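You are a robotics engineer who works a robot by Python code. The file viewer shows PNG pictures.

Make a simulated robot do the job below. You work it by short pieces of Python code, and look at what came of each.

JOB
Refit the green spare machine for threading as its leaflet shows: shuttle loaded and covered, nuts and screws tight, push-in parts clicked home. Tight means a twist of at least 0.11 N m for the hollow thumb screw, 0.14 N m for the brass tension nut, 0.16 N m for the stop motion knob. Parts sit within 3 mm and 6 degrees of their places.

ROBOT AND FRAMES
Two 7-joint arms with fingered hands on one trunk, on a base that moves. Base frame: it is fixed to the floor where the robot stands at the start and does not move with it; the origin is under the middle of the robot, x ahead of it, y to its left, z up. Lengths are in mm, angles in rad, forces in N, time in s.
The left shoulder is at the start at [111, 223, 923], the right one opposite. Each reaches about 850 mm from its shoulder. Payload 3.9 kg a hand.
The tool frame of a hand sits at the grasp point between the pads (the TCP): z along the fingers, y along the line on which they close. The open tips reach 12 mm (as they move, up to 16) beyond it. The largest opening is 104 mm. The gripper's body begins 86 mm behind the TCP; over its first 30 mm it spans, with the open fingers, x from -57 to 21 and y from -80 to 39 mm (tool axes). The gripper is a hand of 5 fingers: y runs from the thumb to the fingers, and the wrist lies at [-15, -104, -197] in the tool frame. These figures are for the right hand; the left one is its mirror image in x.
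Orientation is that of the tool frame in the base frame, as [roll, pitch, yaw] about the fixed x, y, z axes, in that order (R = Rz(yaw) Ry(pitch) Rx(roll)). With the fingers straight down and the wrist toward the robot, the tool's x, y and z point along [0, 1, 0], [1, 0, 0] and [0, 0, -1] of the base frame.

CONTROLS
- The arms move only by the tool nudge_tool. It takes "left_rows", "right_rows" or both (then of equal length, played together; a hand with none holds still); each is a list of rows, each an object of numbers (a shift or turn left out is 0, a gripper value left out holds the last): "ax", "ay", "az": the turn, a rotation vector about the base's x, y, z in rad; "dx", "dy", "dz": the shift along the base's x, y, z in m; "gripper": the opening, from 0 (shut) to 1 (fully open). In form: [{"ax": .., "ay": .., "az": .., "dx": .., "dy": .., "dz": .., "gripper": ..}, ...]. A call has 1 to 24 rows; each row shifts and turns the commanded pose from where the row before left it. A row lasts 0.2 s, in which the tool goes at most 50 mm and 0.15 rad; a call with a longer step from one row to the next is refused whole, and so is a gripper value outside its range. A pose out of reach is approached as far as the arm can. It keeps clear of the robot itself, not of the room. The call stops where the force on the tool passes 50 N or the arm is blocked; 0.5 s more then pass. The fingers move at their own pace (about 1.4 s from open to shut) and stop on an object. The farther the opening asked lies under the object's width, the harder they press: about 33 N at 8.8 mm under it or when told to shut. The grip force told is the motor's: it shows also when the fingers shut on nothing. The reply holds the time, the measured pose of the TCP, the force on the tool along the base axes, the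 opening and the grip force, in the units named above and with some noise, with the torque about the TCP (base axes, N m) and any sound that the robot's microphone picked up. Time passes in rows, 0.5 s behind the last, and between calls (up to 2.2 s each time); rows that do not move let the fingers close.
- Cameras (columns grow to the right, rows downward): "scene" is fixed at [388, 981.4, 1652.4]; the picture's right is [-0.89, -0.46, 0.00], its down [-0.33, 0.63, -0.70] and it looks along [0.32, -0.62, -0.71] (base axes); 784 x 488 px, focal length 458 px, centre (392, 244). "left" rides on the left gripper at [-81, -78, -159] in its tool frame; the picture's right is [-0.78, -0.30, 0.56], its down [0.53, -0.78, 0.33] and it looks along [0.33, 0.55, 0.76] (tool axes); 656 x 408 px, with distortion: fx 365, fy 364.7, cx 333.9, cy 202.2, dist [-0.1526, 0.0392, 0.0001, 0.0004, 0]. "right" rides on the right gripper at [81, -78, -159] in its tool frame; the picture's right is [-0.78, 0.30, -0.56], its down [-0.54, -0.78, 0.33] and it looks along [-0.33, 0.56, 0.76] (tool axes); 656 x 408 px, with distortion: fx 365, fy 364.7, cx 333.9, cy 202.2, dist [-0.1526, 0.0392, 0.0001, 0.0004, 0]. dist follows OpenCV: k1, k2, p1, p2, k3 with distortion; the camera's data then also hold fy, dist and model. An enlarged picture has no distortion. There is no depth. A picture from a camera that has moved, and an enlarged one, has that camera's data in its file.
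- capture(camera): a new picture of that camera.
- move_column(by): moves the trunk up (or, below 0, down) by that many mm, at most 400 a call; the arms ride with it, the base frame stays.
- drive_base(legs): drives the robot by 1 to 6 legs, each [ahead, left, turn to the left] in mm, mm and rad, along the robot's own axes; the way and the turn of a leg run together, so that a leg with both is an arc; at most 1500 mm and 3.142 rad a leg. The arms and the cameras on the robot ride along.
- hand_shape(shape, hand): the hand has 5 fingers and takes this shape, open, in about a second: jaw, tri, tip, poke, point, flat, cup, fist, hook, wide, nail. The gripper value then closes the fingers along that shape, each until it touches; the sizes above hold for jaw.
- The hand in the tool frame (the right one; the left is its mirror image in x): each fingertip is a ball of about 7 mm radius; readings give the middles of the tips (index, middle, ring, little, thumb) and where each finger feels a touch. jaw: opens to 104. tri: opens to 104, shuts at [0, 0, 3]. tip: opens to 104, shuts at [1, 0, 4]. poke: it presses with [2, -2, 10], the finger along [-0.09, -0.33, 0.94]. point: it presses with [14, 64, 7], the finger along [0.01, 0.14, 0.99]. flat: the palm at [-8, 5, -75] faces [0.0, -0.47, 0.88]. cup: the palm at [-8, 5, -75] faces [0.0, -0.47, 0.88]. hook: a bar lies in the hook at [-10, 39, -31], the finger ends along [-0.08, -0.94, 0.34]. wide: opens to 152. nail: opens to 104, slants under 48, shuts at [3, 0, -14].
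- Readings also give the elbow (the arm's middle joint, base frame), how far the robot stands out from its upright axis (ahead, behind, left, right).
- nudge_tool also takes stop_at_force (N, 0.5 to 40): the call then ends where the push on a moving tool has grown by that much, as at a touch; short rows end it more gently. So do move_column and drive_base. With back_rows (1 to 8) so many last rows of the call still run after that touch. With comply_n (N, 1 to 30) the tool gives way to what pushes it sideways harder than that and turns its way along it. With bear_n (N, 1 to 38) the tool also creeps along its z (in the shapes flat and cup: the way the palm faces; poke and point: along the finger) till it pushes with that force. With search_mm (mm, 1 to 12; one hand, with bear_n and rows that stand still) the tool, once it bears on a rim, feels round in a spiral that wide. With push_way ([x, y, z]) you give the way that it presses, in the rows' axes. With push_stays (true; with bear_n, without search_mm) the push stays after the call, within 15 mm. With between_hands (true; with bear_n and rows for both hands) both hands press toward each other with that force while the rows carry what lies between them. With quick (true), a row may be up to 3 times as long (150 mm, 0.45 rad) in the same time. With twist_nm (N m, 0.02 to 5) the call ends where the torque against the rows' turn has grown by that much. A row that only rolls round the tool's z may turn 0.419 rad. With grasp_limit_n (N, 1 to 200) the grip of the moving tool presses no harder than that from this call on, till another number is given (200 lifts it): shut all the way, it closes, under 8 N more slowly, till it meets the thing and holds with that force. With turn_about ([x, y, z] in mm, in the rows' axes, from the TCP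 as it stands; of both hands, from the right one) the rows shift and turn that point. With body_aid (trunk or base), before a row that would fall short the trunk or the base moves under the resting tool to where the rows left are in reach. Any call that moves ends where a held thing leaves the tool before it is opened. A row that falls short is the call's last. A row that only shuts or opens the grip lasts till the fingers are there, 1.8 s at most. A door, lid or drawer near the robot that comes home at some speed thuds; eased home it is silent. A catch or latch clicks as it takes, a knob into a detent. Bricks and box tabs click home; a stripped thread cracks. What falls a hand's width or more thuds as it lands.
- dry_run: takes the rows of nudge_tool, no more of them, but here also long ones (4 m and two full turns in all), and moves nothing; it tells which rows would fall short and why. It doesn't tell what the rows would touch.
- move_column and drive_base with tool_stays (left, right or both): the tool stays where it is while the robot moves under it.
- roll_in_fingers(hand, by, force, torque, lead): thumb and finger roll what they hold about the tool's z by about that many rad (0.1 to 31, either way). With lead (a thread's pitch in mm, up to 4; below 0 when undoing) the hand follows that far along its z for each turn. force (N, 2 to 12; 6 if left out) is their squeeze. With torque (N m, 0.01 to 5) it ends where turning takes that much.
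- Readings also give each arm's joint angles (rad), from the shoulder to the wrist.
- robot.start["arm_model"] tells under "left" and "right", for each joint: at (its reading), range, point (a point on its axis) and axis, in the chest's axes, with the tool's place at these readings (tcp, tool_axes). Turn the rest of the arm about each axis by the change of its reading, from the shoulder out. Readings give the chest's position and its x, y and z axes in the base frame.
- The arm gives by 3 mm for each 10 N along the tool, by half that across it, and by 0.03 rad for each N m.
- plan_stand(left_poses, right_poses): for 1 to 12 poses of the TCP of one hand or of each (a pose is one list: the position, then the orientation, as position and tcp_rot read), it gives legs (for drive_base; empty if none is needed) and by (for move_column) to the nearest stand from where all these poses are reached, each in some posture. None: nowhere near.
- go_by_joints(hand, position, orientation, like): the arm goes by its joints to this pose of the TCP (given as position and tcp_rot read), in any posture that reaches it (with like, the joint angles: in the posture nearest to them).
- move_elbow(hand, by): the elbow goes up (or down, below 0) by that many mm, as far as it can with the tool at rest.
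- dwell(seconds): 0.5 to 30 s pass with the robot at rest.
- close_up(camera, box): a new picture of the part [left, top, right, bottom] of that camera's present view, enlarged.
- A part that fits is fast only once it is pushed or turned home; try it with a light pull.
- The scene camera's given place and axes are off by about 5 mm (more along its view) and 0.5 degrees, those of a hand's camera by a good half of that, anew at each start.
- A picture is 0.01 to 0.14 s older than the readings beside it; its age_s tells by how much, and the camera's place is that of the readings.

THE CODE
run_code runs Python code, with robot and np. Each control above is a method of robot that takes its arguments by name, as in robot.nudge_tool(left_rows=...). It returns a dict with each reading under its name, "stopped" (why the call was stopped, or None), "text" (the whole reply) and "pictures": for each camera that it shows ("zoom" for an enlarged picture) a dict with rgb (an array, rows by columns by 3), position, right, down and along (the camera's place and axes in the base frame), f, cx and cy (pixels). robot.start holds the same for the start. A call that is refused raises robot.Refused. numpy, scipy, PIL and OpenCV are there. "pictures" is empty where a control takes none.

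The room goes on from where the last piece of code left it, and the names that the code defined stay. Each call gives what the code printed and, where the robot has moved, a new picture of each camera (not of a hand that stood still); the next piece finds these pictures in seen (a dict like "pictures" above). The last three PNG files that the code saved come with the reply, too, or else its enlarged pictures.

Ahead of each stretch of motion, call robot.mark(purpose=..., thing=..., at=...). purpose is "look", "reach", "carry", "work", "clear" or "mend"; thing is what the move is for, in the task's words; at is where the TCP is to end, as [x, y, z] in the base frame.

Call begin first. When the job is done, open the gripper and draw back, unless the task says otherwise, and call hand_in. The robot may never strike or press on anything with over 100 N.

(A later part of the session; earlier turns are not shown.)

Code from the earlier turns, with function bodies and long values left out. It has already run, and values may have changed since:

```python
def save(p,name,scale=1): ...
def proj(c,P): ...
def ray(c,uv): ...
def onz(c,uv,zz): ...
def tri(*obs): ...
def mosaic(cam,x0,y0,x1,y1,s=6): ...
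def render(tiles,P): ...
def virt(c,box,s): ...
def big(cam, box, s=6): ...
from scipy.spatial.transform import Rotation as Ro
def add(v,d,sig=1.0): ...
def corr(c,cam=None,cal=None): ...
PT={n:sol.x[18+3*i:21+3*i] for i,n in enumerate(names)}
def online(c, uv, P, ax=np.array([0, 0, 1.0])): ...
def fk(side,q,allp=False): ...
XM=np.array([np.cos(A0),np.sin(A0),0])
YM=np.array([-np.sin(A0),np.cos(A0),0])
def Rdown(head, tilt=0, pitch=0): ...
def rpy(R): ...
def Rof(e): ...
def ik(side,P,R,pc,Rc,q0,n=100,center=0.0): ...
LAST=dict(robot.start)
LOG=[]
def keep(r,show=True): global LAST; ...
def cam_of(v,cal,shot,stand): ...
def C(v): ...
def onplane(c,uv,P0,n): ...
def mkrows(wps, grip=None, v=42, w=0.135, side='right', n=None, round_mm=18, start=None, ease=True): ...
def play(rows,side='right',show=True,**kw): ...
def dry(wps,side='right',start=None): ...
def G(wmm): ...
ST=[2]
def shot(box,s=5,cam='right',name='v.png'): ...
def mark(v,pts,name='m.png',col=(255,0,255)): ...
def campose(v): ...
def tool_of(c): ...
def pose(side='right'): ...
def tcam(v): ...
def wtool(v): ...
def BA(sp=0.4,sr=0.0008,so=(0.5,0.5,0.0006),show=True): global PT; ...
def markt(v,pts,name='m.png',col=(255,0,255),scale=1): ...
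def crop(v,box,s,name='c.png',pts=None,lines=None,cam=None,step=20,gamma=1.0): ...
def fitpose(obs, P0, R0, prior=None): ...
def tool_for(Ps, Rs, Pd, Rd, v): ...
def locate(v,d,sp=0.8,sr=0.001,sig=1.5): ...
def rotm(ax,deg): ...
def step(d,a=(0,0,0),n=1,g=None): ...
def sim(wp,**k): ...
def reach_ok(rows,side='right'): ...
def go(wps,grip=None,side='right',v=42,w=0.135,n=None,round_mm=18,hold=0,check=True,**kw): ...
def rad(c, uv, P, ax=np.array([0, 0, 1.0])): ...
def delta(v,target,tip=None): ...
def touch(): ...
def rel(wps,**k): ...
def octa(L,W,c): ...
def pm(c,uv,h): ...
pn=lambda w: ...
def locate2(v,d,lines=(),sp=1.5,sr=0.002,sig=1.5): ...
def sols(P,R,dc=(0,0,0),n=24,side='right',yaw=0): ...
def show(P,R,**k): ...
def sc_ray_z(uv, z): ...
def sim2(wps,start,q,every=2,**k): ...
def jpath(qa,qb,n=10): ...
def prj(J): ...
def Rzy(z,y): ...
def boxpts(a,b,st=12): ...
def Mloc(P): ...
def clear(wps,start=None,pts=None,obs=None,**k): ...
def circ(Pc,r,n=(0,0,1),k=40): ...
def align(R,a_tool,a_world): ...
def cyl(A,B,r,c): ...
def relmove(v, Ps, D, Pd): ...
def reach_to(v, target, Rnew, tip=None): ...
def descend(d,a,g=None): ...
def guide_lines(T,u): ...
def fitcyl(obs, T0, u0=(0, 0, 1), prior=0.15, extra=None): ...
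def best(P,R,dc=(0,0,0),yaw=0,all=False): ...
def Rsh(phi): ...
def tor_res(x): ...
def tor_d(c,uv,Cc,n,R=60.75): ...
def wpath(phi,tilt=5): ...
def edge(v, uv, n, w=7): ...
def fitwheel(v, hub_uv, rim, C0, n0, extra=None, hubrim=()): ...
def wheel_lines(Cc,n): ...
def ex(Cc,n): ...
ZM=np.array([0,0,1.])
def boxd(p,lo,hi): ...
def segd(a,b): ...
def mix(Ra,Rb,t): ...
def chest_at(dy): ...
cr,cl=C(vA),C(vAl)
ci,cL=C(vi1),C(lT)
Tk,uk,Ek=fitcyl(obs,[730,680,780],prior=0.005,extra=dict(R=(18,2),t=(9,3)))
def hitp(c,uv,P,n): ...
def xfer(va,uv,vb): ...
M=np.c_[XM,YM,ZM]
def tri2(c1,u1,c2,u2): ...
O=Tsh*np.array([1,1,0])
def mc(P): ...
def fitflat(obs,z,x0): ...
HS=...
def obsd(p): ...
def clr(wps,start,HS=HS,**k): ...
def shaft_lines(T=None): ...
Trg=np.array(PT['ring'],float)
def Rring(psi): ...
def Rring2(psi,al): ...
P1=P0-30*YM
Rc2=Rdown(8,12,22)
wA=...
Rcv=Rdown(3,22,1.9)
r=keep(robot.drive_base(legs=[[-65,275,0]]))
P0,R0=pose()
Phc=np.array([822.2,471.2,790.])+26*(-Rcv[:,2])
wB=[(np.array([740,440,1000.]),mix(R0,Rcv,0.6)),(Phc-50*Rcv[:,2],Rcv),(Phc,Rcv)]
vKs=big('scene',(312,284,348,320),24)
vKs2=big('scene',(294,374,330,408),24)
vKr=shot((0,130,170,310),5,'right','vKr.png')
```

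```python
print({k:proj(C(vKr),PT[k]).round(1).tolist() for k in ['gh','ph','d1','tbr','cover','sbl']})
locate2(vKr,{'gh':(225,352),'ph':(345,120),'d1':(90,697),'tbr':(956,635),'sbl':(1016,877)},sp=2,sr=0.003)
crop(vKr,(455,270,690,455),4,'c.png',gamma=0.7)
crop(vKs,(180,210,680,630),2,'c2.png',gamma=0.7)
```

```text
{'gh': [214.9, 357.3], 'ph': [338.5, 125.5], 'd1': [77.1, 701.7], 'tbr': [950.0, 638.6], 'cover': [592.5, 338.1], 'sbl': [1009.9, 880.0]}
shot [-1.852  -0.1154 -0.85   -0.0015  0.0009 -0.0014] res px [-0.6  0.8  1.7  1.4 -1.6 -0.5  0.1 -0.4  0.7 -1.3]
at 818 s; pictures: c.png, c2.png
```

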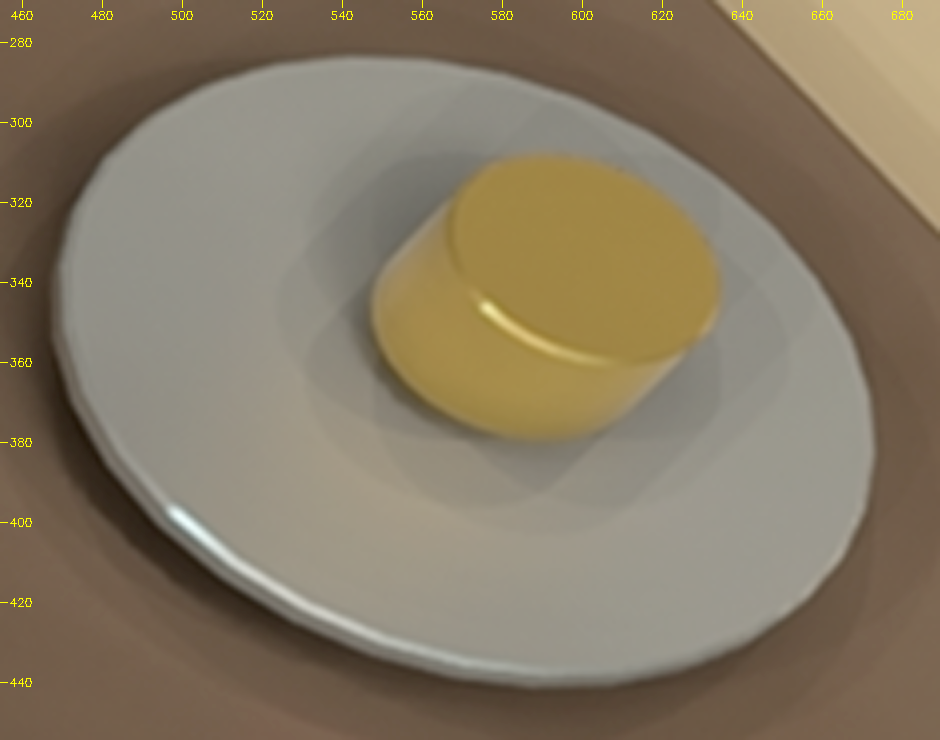

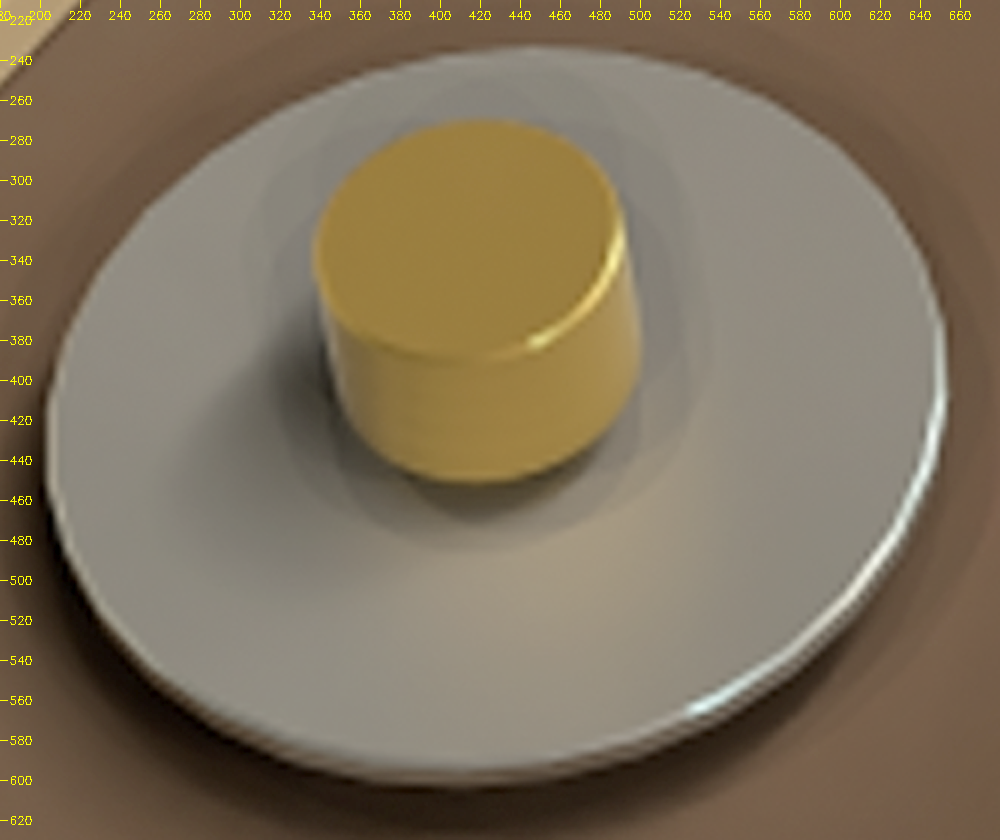

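```python
ck,cs=C(vKr),C(vKs)
obs=[(ck,'c',0,'r',[(567,327),(574,313),(593,308),(620,317),(635,340),(627,356),(608,361),(580,350)]),
     (ck,'c','hb','r',[(547,345),(558,366),(588,380),(603,377)]),
     (ck,'c','hd','R',[(470,340),(485,305),(545,283),(600,294),(650,333),(673,382),(655,421),(600,438),(540,425),(490,388)]),
     (ck,'c','hd+t','R',[(520,420),(580,441),(480,381)]),
     (cs,'c',0,'r',[(337,337),(362,291),(420,269),(470,284),(492,322),(470,368),(412,391),(360,376)]),
     (cs,'c','hb','r',[(352,416),(380,444),(420,452),(465,438),(498,398)]),
     (cs,'c','hd','R',[(204,430),(240,330),(330,263),(450,233),(560,258),(630,325),(652,400),(600,510),(500,576),(400,594),(290,568),(225,508)]),
     (cs,'c','hd+t','R',[(410,603),(300,583),(520,577)])]
Tcv,ucv,Ecv=fitcyl(obs,PT['cover'],prior=0.01,extra=dict(r=(7.5,1),hb=(10,2),hd=(13,4),R=(22,2),t=(2,1)))
obs=[(cr,'c',0,'R',[(476,550),(490,503),(530,476),(562,472),(610,484),(655,522),(677,575),(667,620),(630,651),(590,657),(540,645),(498,610)]),
     (ci,'c',0,'R',[(196,35),(215,92),(260,137),(310,159),(360,166),(410,153),(443,122),(452,85),(443,42),(420,8)]),
     (C(vKs2),'c',0,'R',[(200,425),(240,308),(340,218),(450,187),(560,214),(630,290),(646,365),(600,500),(500,585),(390,611),(280,576),(218,505)]),
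     (C(vKs2),'c','t','R',[(300,632),(410,666),(520,638),(620,560),(665,460)])]
Tk,uk,Ek=fitcyl(obs,Tk,prior=0.005,extra=dict(R=(18.8,2),t=(10,3)))
```

```text
T [822.55 471.03 790.13] u [ 0.013 -0.008  1.   ] {'r': 7.45, 'hb': 9.53, 'hd': 12.9, 'R': 21.97, 't': 1.59} res [ 0.06  0.02 -0.04  0.02 -0.16 -0.2   0.1   0.14  0.27 -0.08  0.14 -0.21  0.2  -0.08  0.02  0.17 -0.76  0.08  0.26 -0.05 -0.05 -0.    0.12  0.2  -0.16  0.01
  0.02  0.16  0.12  0.16  0.03 -0.09 -0.25  0.02 -0.01 -0.01 -0.11 -0.12  0.02  0.28  0.03  0.28  0.12 -0.3  -0.08 -0.33 -0.13  0.02  0.12  0.05 -0.06  0.21
 -0.28]
T [730.41 678.11 782.7 ] u [ 0.004 -0.002  1.   ] {'R': 18.74, 't': 9.87} res [ 0.19  0.29  0.03 -0.15 -0.3  -0.55 -0.17  0.13  0.27  0.16  0.39  0.28 -0.25  0.09  0.18 -0.11 -0.11 -0.14  0.15  0.23  0.41  0.28  0.02 -0.23 -0.11  0.2
  0.17 -0.09 -0.43 -0.65 -0.31  0.01 -0.08 -0.05 -0.04  0.12 -0.21  0.04  0.2 ]
at 818 s; pictures: none, as the robot has not moved
```

```python
PT['cover']=Tcv.copy()
tipc=np.array([0.8,-0.7,3.5]); Gc=np.r_[Tcv[:2],786.3]
Phc=Gc-Rcv@tipc+np.array([0,6,22.])
wB=[(np.array([740,440,1000.]),mix(pose()[1],Rcv,0.6)),(Phc+[-8,10,50],Rcv),(Phc,Rcv)]
go(wB,grip=[(0.2,G(32))]); touch()
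vL=shot((100,100,460,400),3,'right',None)
crop(vL,(0,0,vL['rgb'].shape[1],vL['rgb'].shape[0]),1,'c.png',pts={k:PT[k] for k in ['gh','ph','h1','h2','peg','tbr','cover','d1']},step=100,gamma=0.8)
vLs=big('scene',(305,265,360,320),14); save(vLs,'vLs.png')
```

```text
t 825.1 P [822.3, 479.0, 809.4] rot [3.115, 0.383, 1.626] F [0.1, -0.4, 0.1] T [0.0, 0.0, -0.01] w 29.5 g 0.0 | stop: None | ["right joints allow a turn about the tool's z of: [0.873, -1.047]"]
  err [-1.5  1.  -1.2] [0.001 0.005 0.001] q [1.134, 0.166, -1.11, 1.0, 0.271, -1.258, 0.627] elb [470.6, 346.2, 1003.2]
   tips [[-0.8, 22.8, 4.5], [0.3, -24.3, 3.1]] touch None
at 825 s; pictures: scene, right, c.png, vLs.png
```

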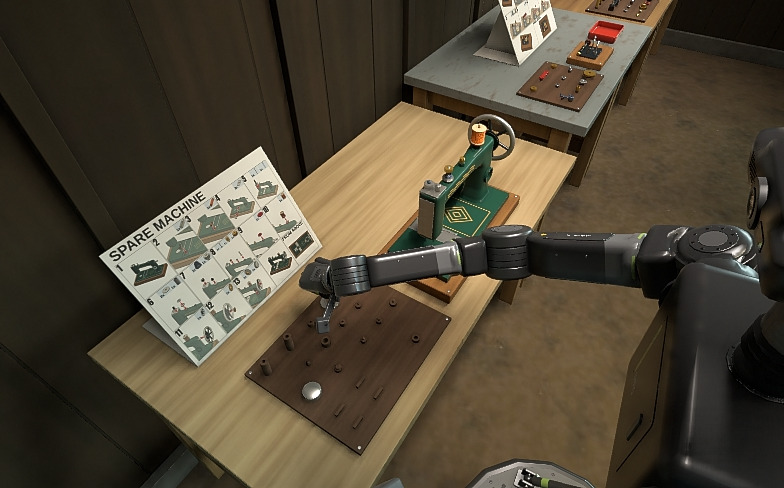

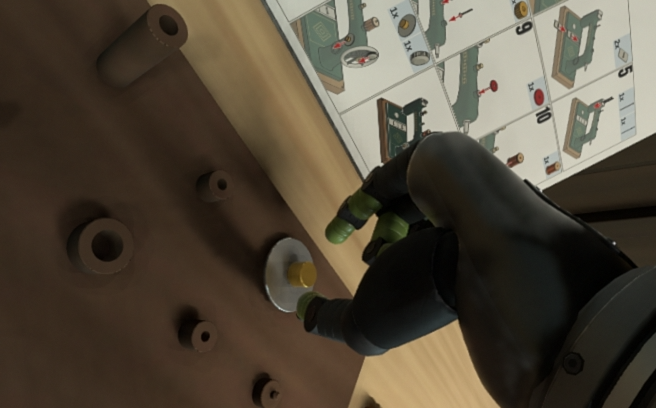

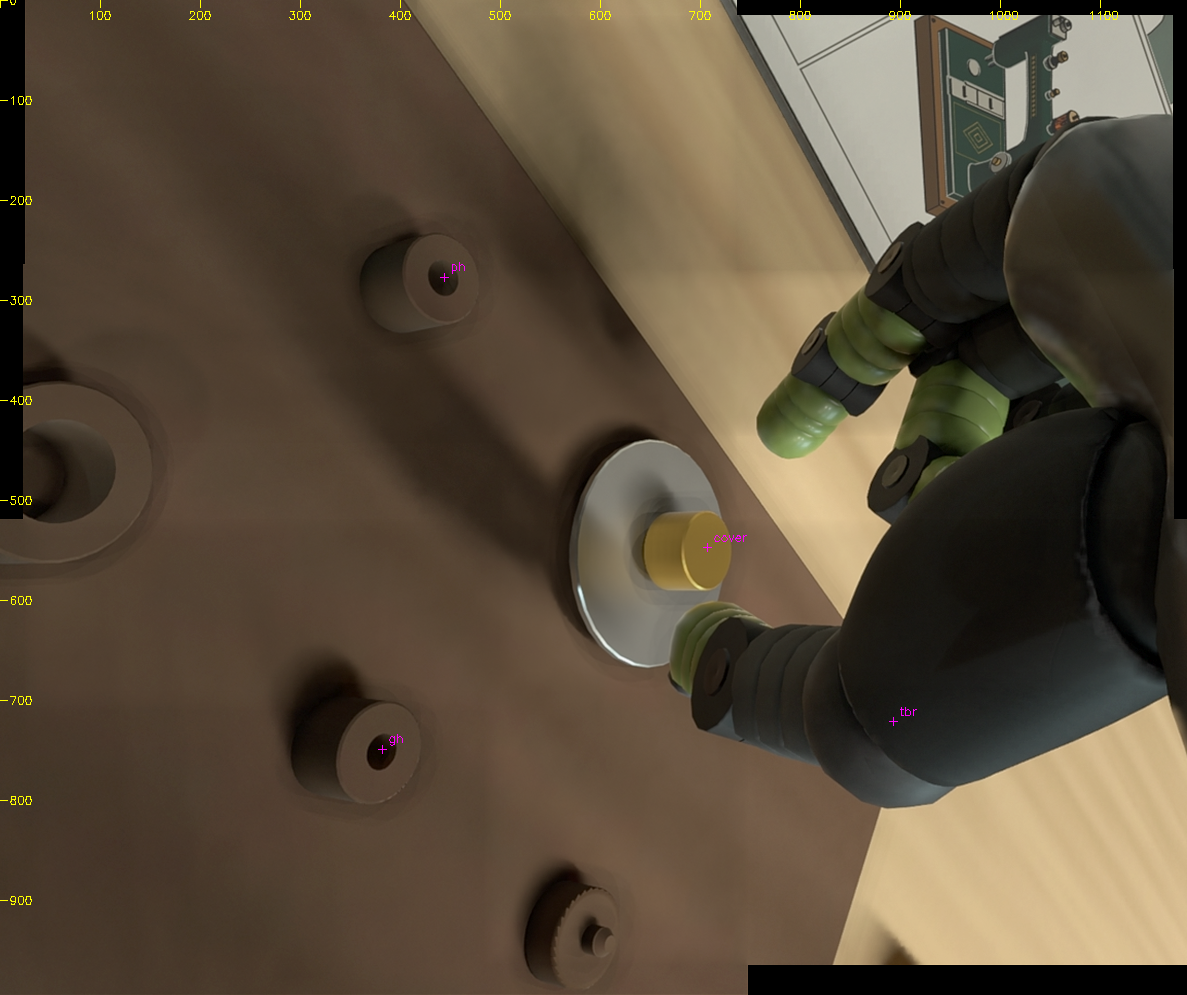

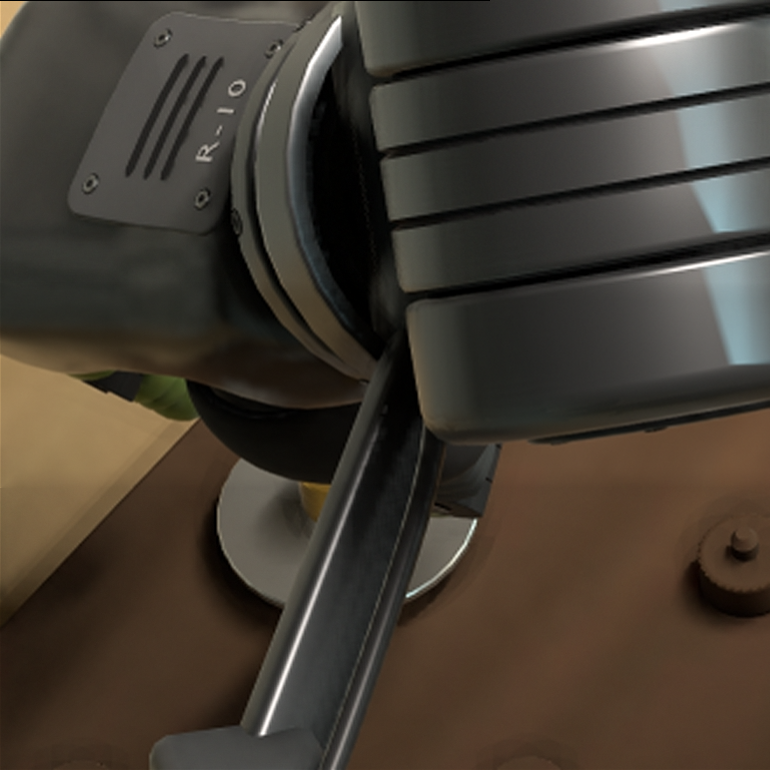

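```python
locate2(vL,{'gh':(381.5,752),'ph':(443,278),'cover':(706,550)},sp=2,sr=0.003)
crop(vL,(550,425,760,680),4,'c.png',gamma=0.8,lines=[circ(Tcv,7.45,ZM),circ(Tcv-9.5*ZM,7.45,ZM),circ(Tcv-12.9*ZM,22,ZM),circ(Tcv-14.5*ZM,22,ZM),circ(Tcv-12*ZM,4,ZM)])
d,a=reach_to(vL,np.r_[Tcv[:2],786.7],Rcv,tipc); print(d.round(1),a.round(3))
```

```text
shot [-0.0538 -0.2844  0.2449  0.0003  0.0007 -0.    ] res px [-0.6 -0.2  0.1  0.7  0.7 -0.6]
[  1.1  -7.1 -20.4] [-0.001 -0.005 -0.001]
at 825 s; pictures: c.png
```

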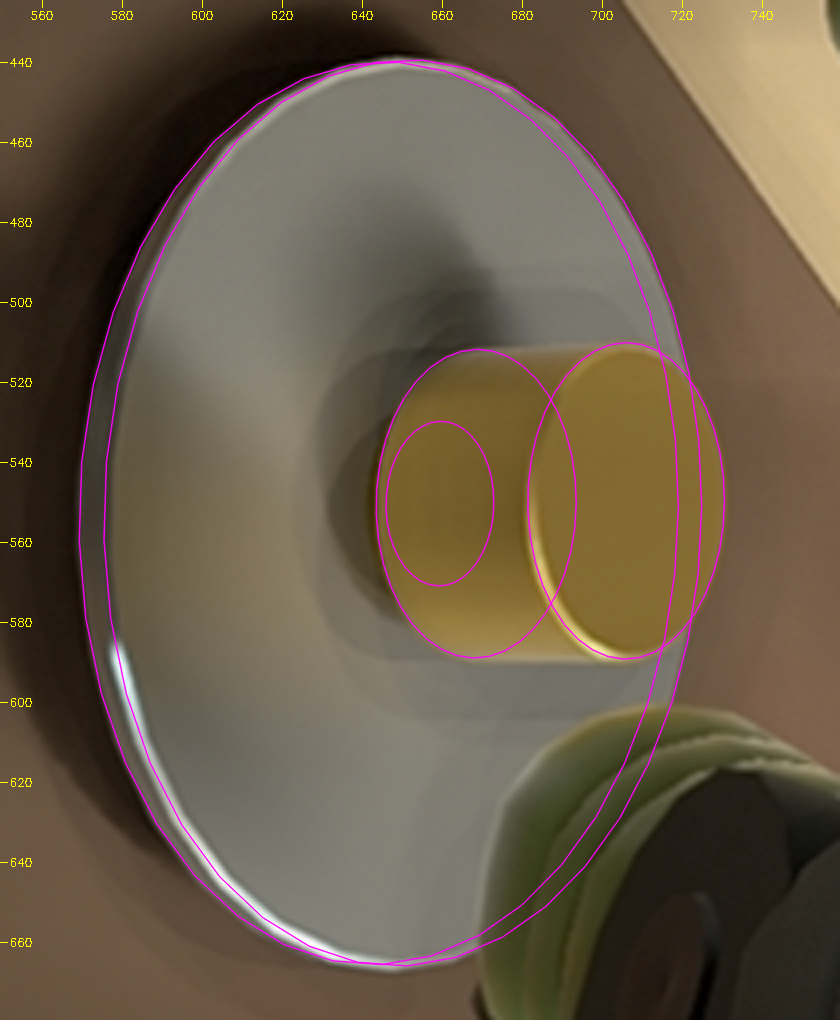

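```python
d,a=reach_to(vL,np.r_[Tcv[:2],786.5],Rcv,tipc)
r=play(descend(d,a)+[{}]+[{'gripper':0}]+[{}]*2,grasp_limit_n=9); touch()
vL2=shot((260,200,400,340),6,'right','vL2.png')
```

```text
t 827.4 P [823.1, 471.2, 791.3] rot [3.108, 0.382, 1.625] F [0.8, 0.1, 0.7] T [0.0, 0.01, -0.01] w 13.8 g 3.9 | stop: None | ["right joints allow a turn about the tool's z of: [0.873, -1.047]"]
   tips [[0.3, 12.1, 3.8], [0.3, -19.4, 2.6]] touch [[0.7, 8.9, 6.1], None, None, None, [3.3, -22.3, 11.3]]
at 827 s; pictures: scene, right, vL2.png
```

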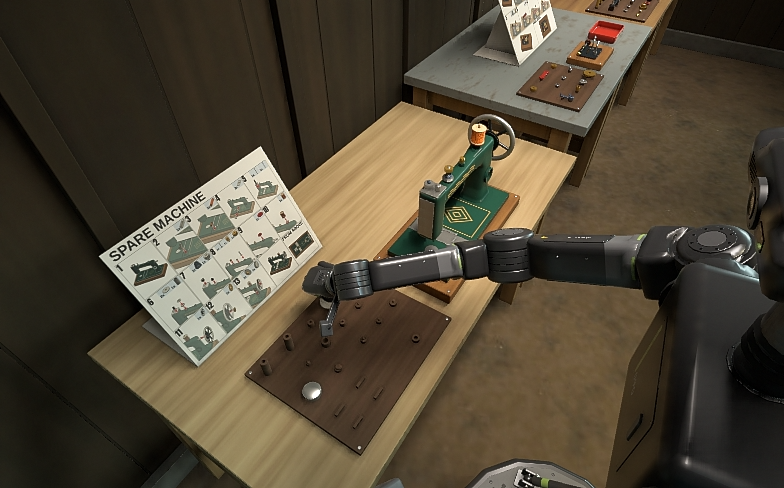

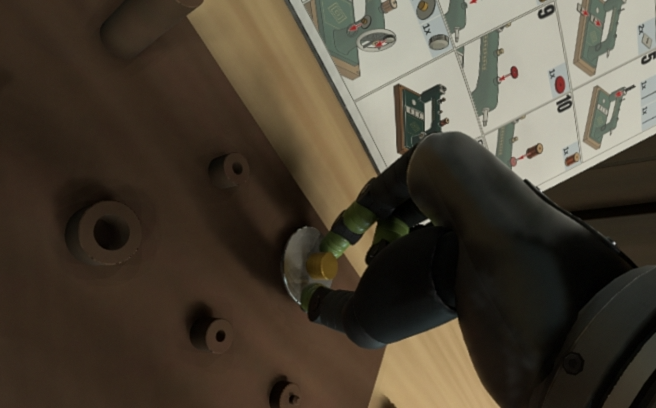

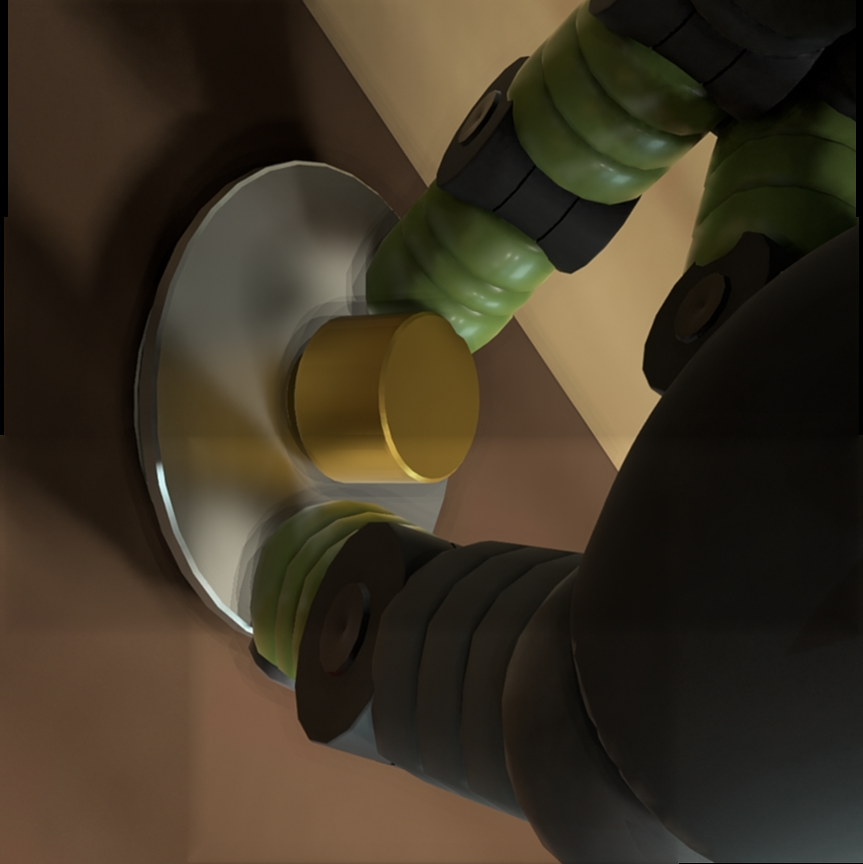

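```python
robot.mark(purpose='mend',thing='inspection cover',at=[823,471,792.5])
P0,R0=pose()
r=play([{'gripper':G(27)}]+step([0,0,1.5],np.radians(1.0)*R0[:,0])+[{}]+[{'gripper':0}]+[{}]*2,grasp_limit_n=9); touch()
vL2=shot((260,200,400,340),6,'right','vL2.png')
```

```text
t 830.6 P [824.1, 471.3, 791.8] rot [3.119, 0.388, 1.62] F [-0.1, -0.7, -0.2] T [-0.01, -0.02, 0.0] w 8.6 g 3.4 | stop: None | ["right joints allow a turn about the tool's z of: [0.698, -1.047]"]
   tips [[0.3, 12.1, 3.8], [0.0, -13.5, 2.9]] touch [[2.9, 6.4, 4.7], None, None, None, [0.4, -7.9, 3.5]]
at 831 s; pictures: scene, right, vL2.png
```

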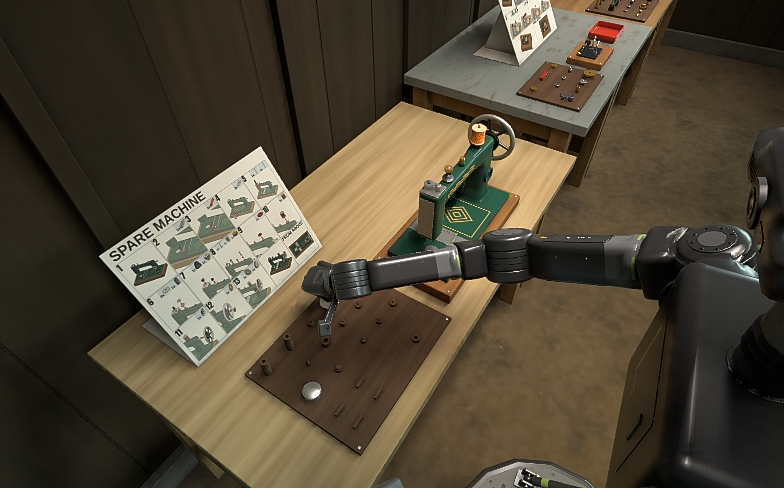

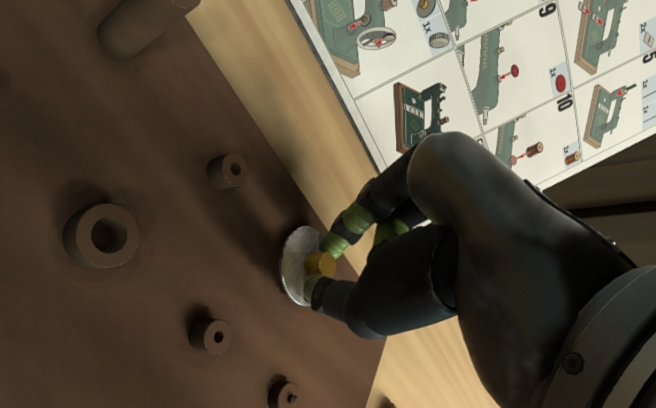

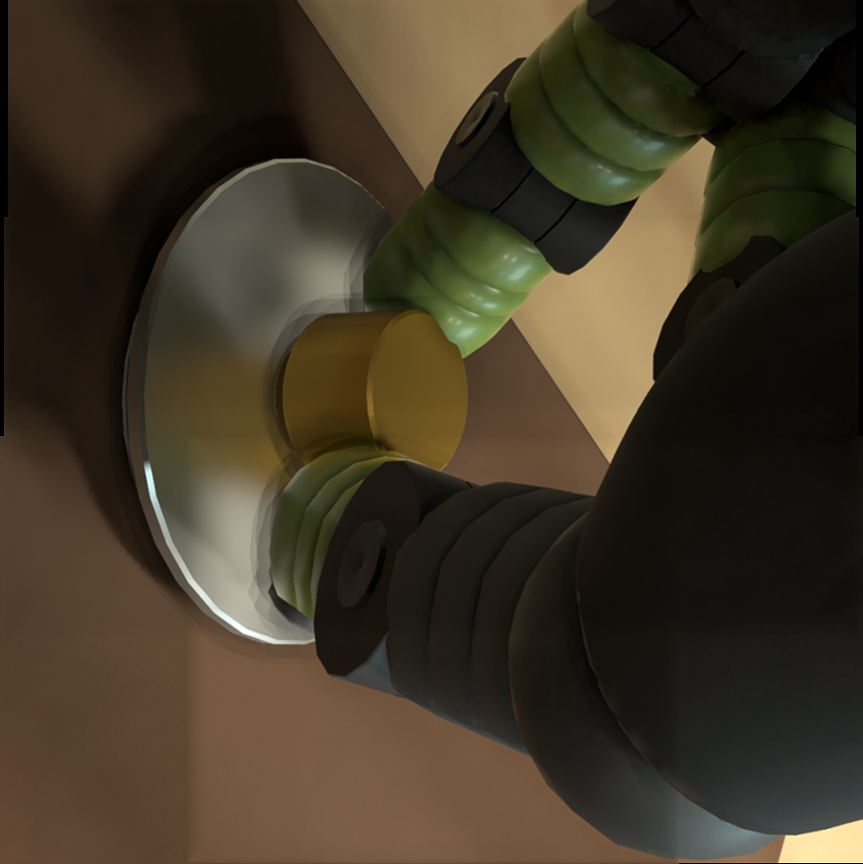

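```python
vL=shot((100,100,460,400),3,'right',None)
crop(vL,(0,0,vL['rgb'].shape[1],vL['rgb'].shape[0]),1,'c.png',pts={k:PT[k] for k in ['gh','ph','cover']},step=100,gamma=0.8)
print([(l['clock'],l.get('right_grip_width'),l.get('right_gripper_force'),l['right_fingertips'][0],l['right_fingertips'][4]) for l in LOG if l.get('right_touch') and l.get('right_fingertips') and 9<l['right_fingertips'][0][1]<15 and l['right_fingertips'][0][2]>0][::3])
```

```text
[(21.7, 7.6, 14.1, [0.4, 10.2, 4.1], [-0.4, -10.6, 2.8]), (27.8, 6.4, 14.7, [9.0, 9.5, 5.3], [5.2, -11.0, 3.1]), (33.3, 8.3, 9.5, [0.7, 9.6, 4.0], [-0.3, -12.7, 2.1]), (243.0, 7.9, 7.1, [1.2, 10.8, 4.5], [-0.3, -9.9, 3.0]), (251.0, 7.8, 7.3, [1.2, 10.8, 4.5], [1.4, -10.8, 3.5]), (336.6, 16.0, 5.5, [0.1, 14.5, 4.2], [0.8, -18.3, 2.2]), (349.3, 7.1, 3.4, [0.8, 11.3, 3.9], [-0.1, -9.7, 2.9]), (360.1, 6.8, 4.1, [0.7, 12.0, 4.2], [0.8, -13.9, 3.4]), (374.9, 15.8, 5.5, [0.9, 14.4, 3.7], [0.3, -17.8, 2.4]), (382.2, 15.2, 5.2, [0.9, 14.4, 3.7], [0.3, -17.8, 2.4]), (532.4, 11.4, 0.0, [0.6, 12.6, 4.2], [-0.1, -14.3, 3.3]), (554.2, 15.3, 5.4, [0.9, 13.3, 4.7], [0.4, -17.7, 2.4]), (559.3, 13.7, 3.3, [0.9, 13.3, 4.7], [0.4, -17.7, 2.4])]
at 831 s; pictures: c.png
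```

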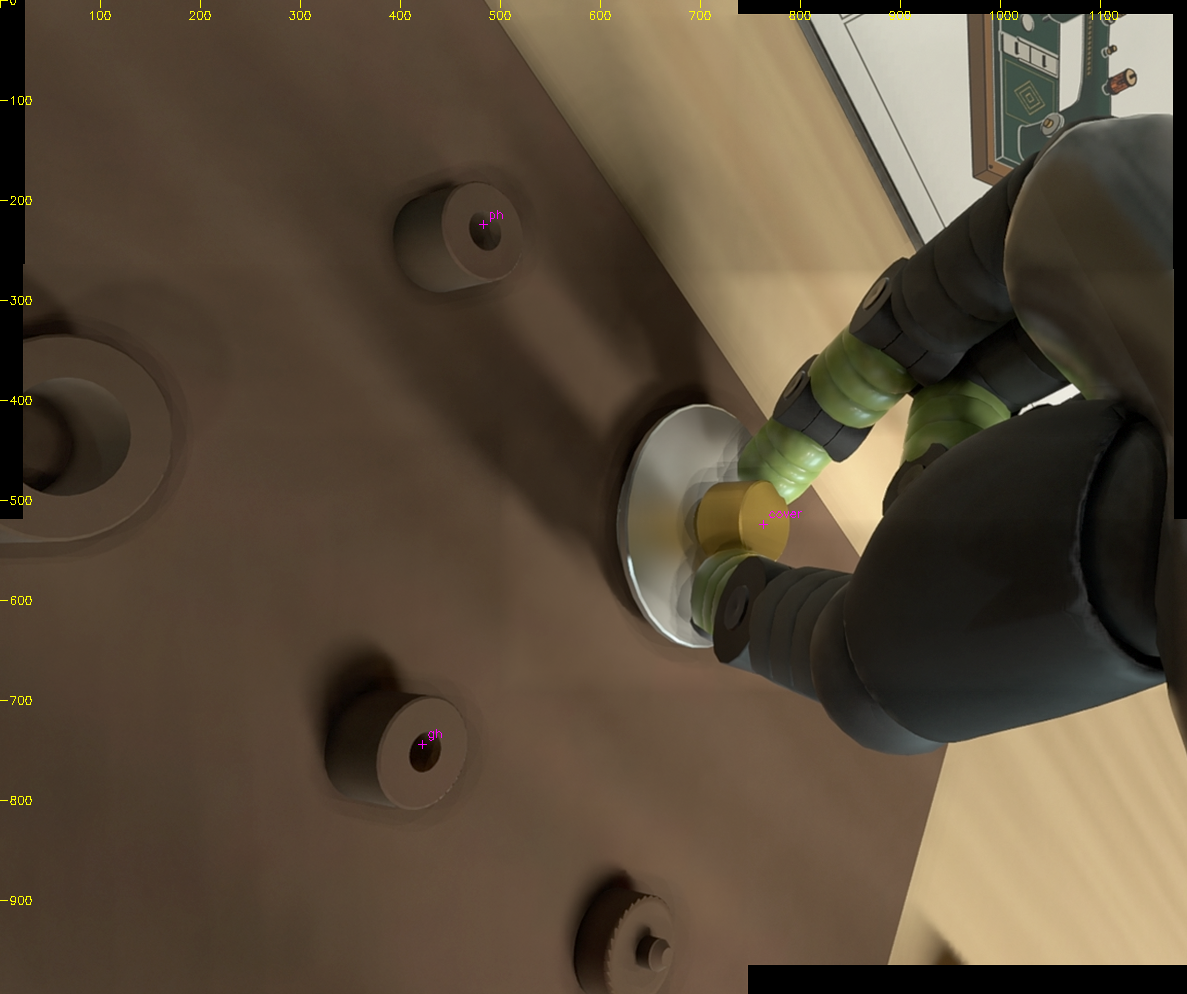

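```python
locate2(vL,{'gh':(424.5,751),'ph':(485.5,230.5)},sp=2,sr=0.002)
Pw,Rw=wtool(vL); cL_=C(vL)
u=xfer(vL2,(419.5,394),vL); print(u,proj(cL_,Tcv))
T=onz(cL_,u,790.1); print(T.round(1),(T-Tcv).round(1))
for h in (0,3,4): print(h,(Rw.T@(T-h*ZM-Pw)).round(1))
for t in LAST['right_fingertips'][0],LAST['right_fingertips'][4]: print((Pw+Rw@np.array(t)-T).round(1))
crop(vL2,(110,140,520,660),2,'c.png',gamma=0.7)
```

```text
shot [-0.3877 -0.9319  0.0445  0.0002 -0.0001 -0.0001] res px [ 0.1 -0.  -0.2 -0.1]
(np.float64(765.3537095407391), np.float64(522.1673667279747)) [765.16578985 529.2372267 ]
[823.7 471.6 790.1] [ 1.1  0.6 -0. ]
0 [1.1 0.3 1. ]
3 [2.3 0.3 3.8]
4 [2.6 0.3 4.7]
[11.9 -1.2 -2. ]
[-13.7  -2.5  -1.7]
at 831 s; pictures: c.png
```

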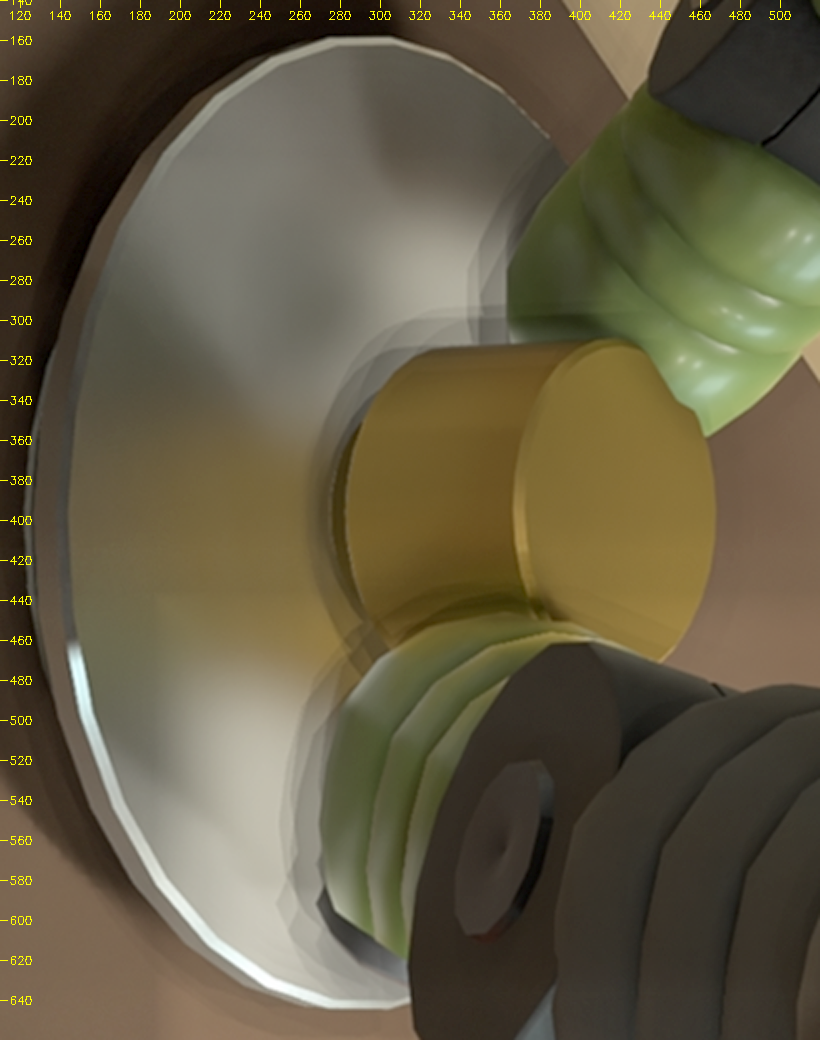

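```python
r=play([{'gripper':G(19)}]+step([0.3,1.8,-0.6])+[{}]+[{'gripper':0}]+[{}]*3,grasp_limit_n=9); touch()
vL2=shot((260,200,400,340),6,'right','vL2.png')
```

```text
t 833.7 P [825.6, 472.2, 791.0] rot [3.119, 0.388, 1.62] F [0.0, 0.3, -0.1] T [0.02, 0.01, -0.01] w 8.0 g 9.3 | stop: None | ["right joints allow a turn about the tool's z of: [0.698, -1.047]"]
   tips [[1.1, 11.1, 3.5], [0.0, -12.4, 3.4]] touch [[-0.5, 7.1, 3.5], None, None, None, [-0.9, -7.4, 2.5]]
at 834 s; pictures: scene, vL2.png
```

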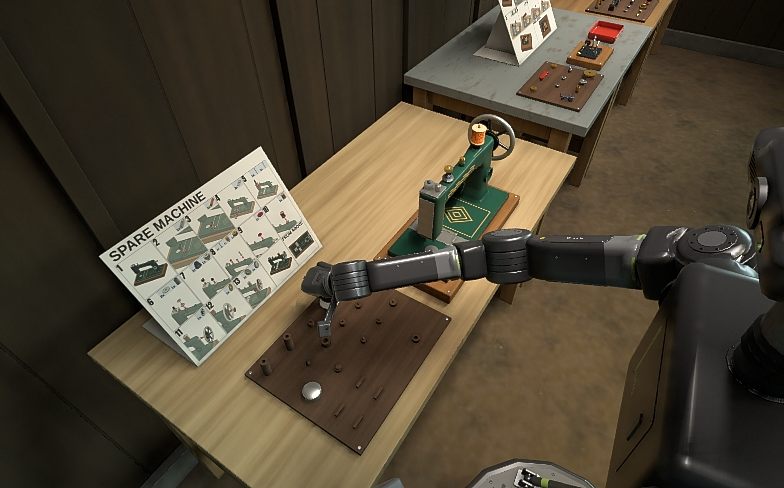

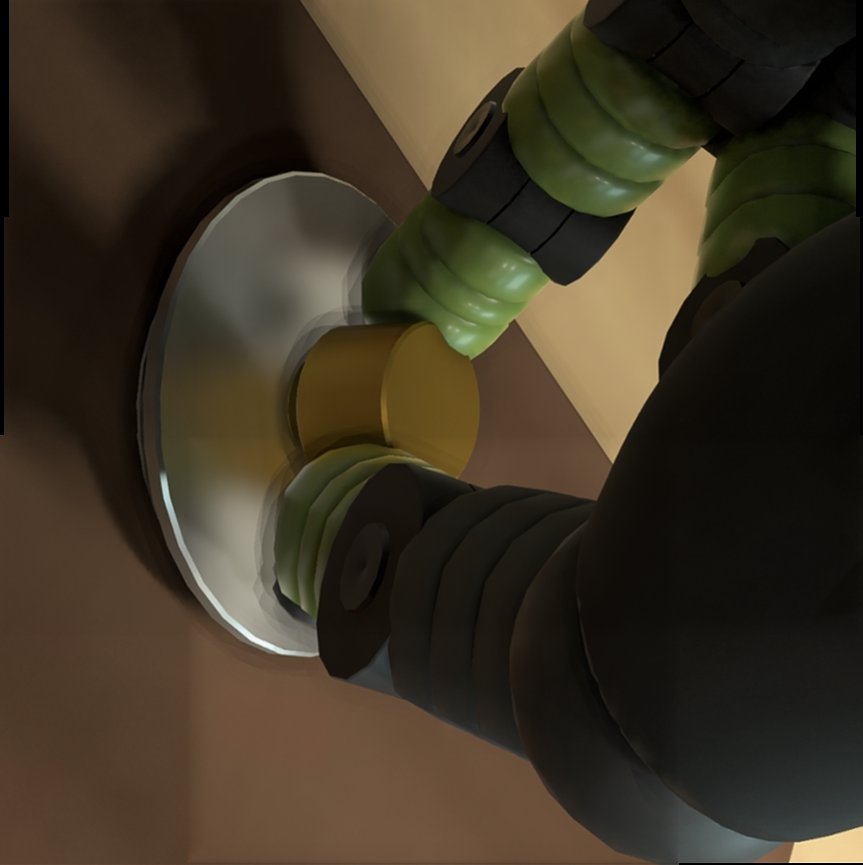

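```python
robot.mark(purpose='carry',thing='inspection cover',at=[float(x) for x in Trg-12*XM])
r=play(step([0,0,6])+step([0,0,14])+step([-4,0,22])); touch()
vM1=shot((260,200,400,340),6,'right','vM1.png')
P0,R0=pose(); q0=np.array(LAST['right_joint angles'])
Ucv=R0.T@ZM; Kt=np.array([-0.5,-0.3,0.7]); print(Ucv.round(3))
Rr=align(Rring2(100,22),-Ucv,XM); Phr=Trg-34*XM-Rr@Kt
print(np.degrees(Ro.from_matrix(Rr@R0.T).magnitude()),Phr.round(1))
wF=[(np.array([730,440,900.]),mix(R0,Rr,0.1)),(np.array([590,330,930.]),mix(R0,Rr,0.4)),(np.array([560,120,905.]),mix(R0,Rr,0.85)),(Phr-12*XM+10*YM,Rr),(Phr,Rr)]
sim2(wF,(P0,R0),q0); dry(wF); clr(wF,(P0,R0))
```

```text
t 834.8 P [820.1, 472.6, 834.8] rot [3.123, 0.385, 1.625] F [0.8, 0.1, -0.7] T [0.02, -0.01, 0.01] w 7.9 g 9.0 | stop: None | ["right joints allow a turn about the tool's z of: [0.873, -1.222]"]
   tips [[1.1, 11.1, 3.5], [0.0, -12.4, 3.4]] touch [[0.0, 7.6, 3.4], None, None, None, [-0.3, -8.6, 3.2]]
[-0.375  0.017 -0.927]
131.42880299130206 [580.  -10.6 888.7]
[806. 468. 844.] [ 1.15  0.24 -1.1   1.16  0.3  -1.37  0.66] 0.0 [ 466.  320. 1009.]
[750. 447. 885.] [ 1.08  0.42 -1.04  1.58  0.29 -1.58  0.82] 0.0 [443. 265. 999.]
[694. 412. 908.] [ 0.96  0.59 -0.94  1.92  0.25 -1.7   1.05] 0.0 [403. 212. 984.]
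[641. 370. 919.] [ 0.78  0.77 -0.83  2.2   0.19 -1.73  1.3 ] 0.0 [348. 163. 976.]
[593. 327. 929.] [ 0.56  0.97 -0.68  2.41  0.14 -1.7   1.59] 0.0 [284. 119. 986.]
[582. 275. 923.] [ 0.3   1.17 -0.53  2.43  0.09 -1.52  1.93] 0.0 [ 226.   85. 1021.]
[575. 222. 917.] [ 0.02  1.38 -0.38  2.4   0.01 -1.36  2.38] 0.0 [ 191.   62. 1080.]
[567. 169. 911.] [-0.23  1.64 -0.35  2.34 -0.08 -1.27  2.96] 0.0 [ 198.   55. 1160.]
[561. 112. 904.] [ 1.84  1.7  -2.39  2.24 -0.14 -1.16  2.98] 4.5 [ 151.   56. 1130.]
[567.  33. 893.] [ 2.28  1.91 -2.55  2.04 -0.12 -0.97  2.98] 60.9 [ 108.   70. 1077.]
[580. -11. 889.] [ 2.41  1.95 -2.55  1.9  -0.08 -0.87  2.98] 87.4 [ 110.   74. 1060.]
every row is in reach
right fingertips at the last pose, as now bent (base frame): [[584.0, -21.0, 885.0], [525.0, -4.0, 902.0], [513.0, 3.0, 890.0], [504.0, 6.0, 881.0], [586.0, 3.0, 889.0]]
{'wheel': (38.8, 20, 0), 'shaft': (100.6, 20, 0), 'pillar': (36.6, 20, 15), 'bed': (60.5, 20, 8), 'plinth': (64.6, 20, 9), 'table': (85.2, 0, 15)}
at 835 s; pictures: scene, right, vM1.png
```

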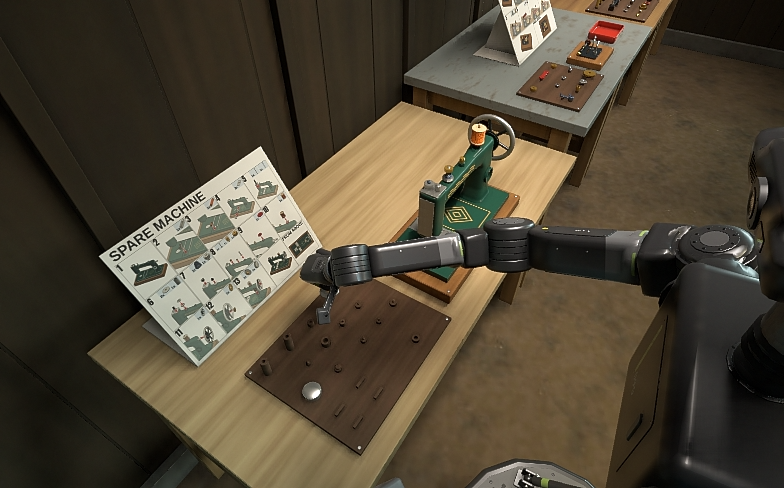

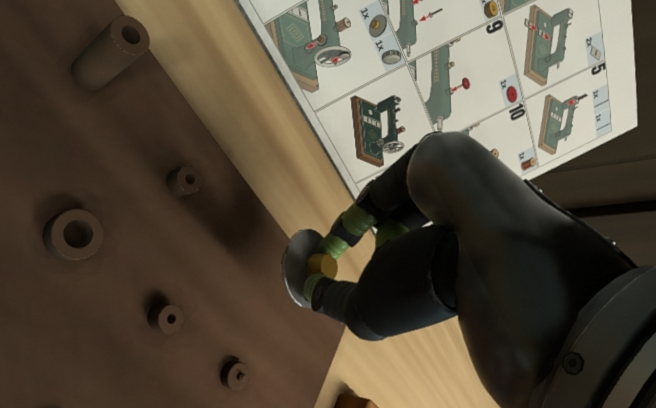

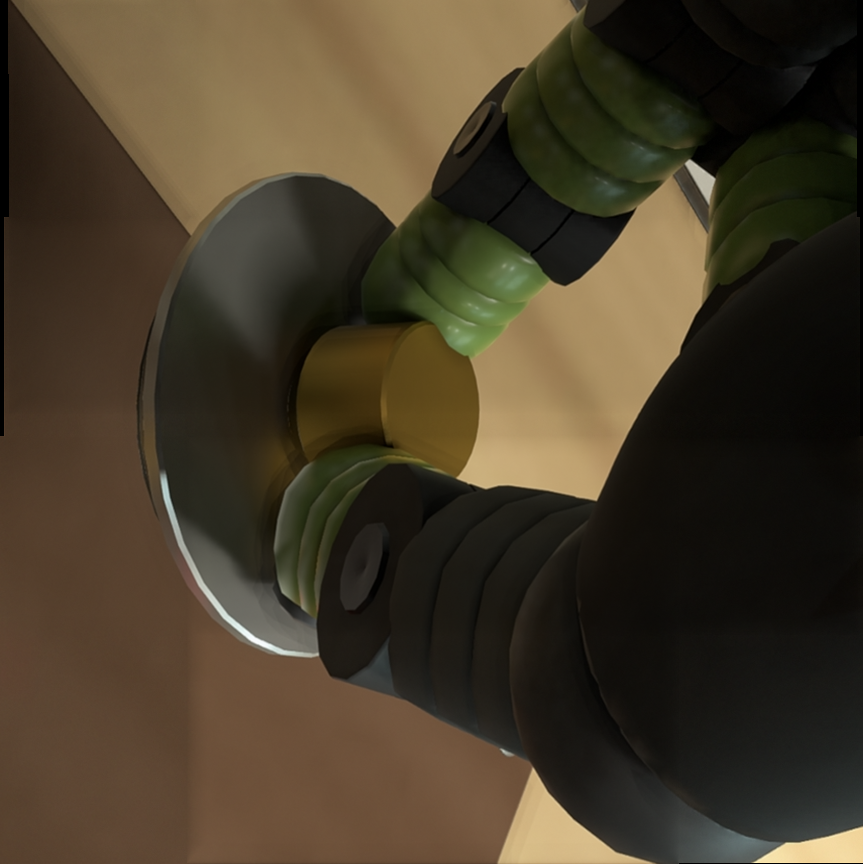

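```python
_ob=obsd
def obsd(p):
    o=_ob(p); m=(p-O)@M
    o['head']=boxd(m,np.array([-26,310,812]),np.array([26,370,1050])); o['arm']=boxd(m,np.array([-22,100,925]),np.array([22,320,1030])); return o
HSc=np.vstack([HS[2:],[(0,12,4,9),(0,-12,3,9),(0,-30,-15,12)],[np.r_[Kt-14*Ucv,23]]])
wF=[(np.array([730,440,885.]),mix(R0,Rr,0.1)),(np.array([605,345,900.]),mix(R0,Rr,0.42)),(np.array([572,150,895.]),mix(R0,Rr,0.85)),(Phr-8*XM+15*YM,Rr),(Phr,Rr)]
clr(wF,(P0,R0),HS=HSc); sim2(wF,(P0,R0),q0,every=3); dry(wF+[(Phr+25*XM,Rr)])
```

```text
{'wheel': (32.8, 20, 21), 'shaft': (82.8, 20, 21), 'pillar': (-2.6, 20, 21), 'bed': (53.0, 20, 21), 'plinth': (64.6, 20, 7), 'table': (44.9, 0, 21), 'head': (24.4, 11, 21), 'arm': (29.8, 19, 21)}
[805. 467. 842.] [ 1.14  0.25 -1.1   1.17  0.3  -1.37  0.66] 0.0 [ 465.  319. 1008.]
[716. 429. 886.] [ 0.99  0.52 -1.    1.78  0.24 -1.63  0.97] 0.0 [418. 234. 984.]
[648. 378. 895.] [ 0.74  0.75 -0.86  2.15  0.11 -1.68  1.36] 0.0 [344. 171. 963.]
[600. 316. 899.] [ 0.43  0.98 -0.69  2.36 -0.01 -1.6   1.8 ] 0.0 [261. 118. 975.]
[587. 237. 897.] [ 0.09  1.21 -0.47  2.35 -0.09 -1.41  2.33] 0.0 [ 198.   79. 1025.]
[574. 157. 895.] [-0.29  1.43 -0.24  2.27 -0.14 -1.3   2.98] 0.0 [ 177.   59. 1096.]
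[573.  38. 890.] [ 2.29  1.86 -2.55  2.05 -0.13 -1.01  2.98] 79.6 [ 121.   65. 1086.]
every row is in reach
right fingertips at the last pose, as now bent (base frame): [[609.0, -23.0, 885.0], [550.0, -6.0, 902.0], [538.0, 1.0, 890.0], [529.0, 3.0, 881.0], [611.0, 1.0, 889.0]]
at 835 s; pictures: scene
```

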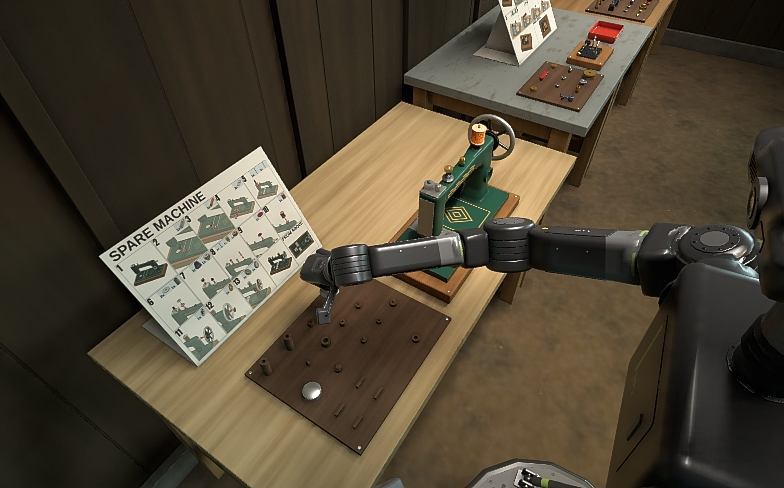

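```python
go(wF); touch()
vN1=shot((150,100,430,400),4,'right','vN1.png')
vNs=big('scene',(470,140,525,200),14); save(vNs,'vNs.png')
```

```text
t 840.1 P [583.1, -8.2, 887.0] rot [-2.712, -1.148, -0.515] F [0.0, -0.2, -0.3] T [0.01, 0.05, -0.03] w 6.9 g 9.2 | stop: None | ["right joints allow a turn about the tool's z of: [2.094, -0.873]"]
  err [2.4 2.6 1.2] [-0.004 -0.    -0.004] q [-0.401, 0.888, 0.412, 1.883, -0.007, -0.86, 2.58] elb [101.4, 121.8, 963.8]
   tips [[1.1, 11.1, 3.5], [0.0, -12.4, 3.4]] touch [[0.2, 6.6, 4.3], None, None, None, [0.1, -8.5, 3.2]]
at 840 s; pictures: scene, right, vN1.png, vNs.png
```

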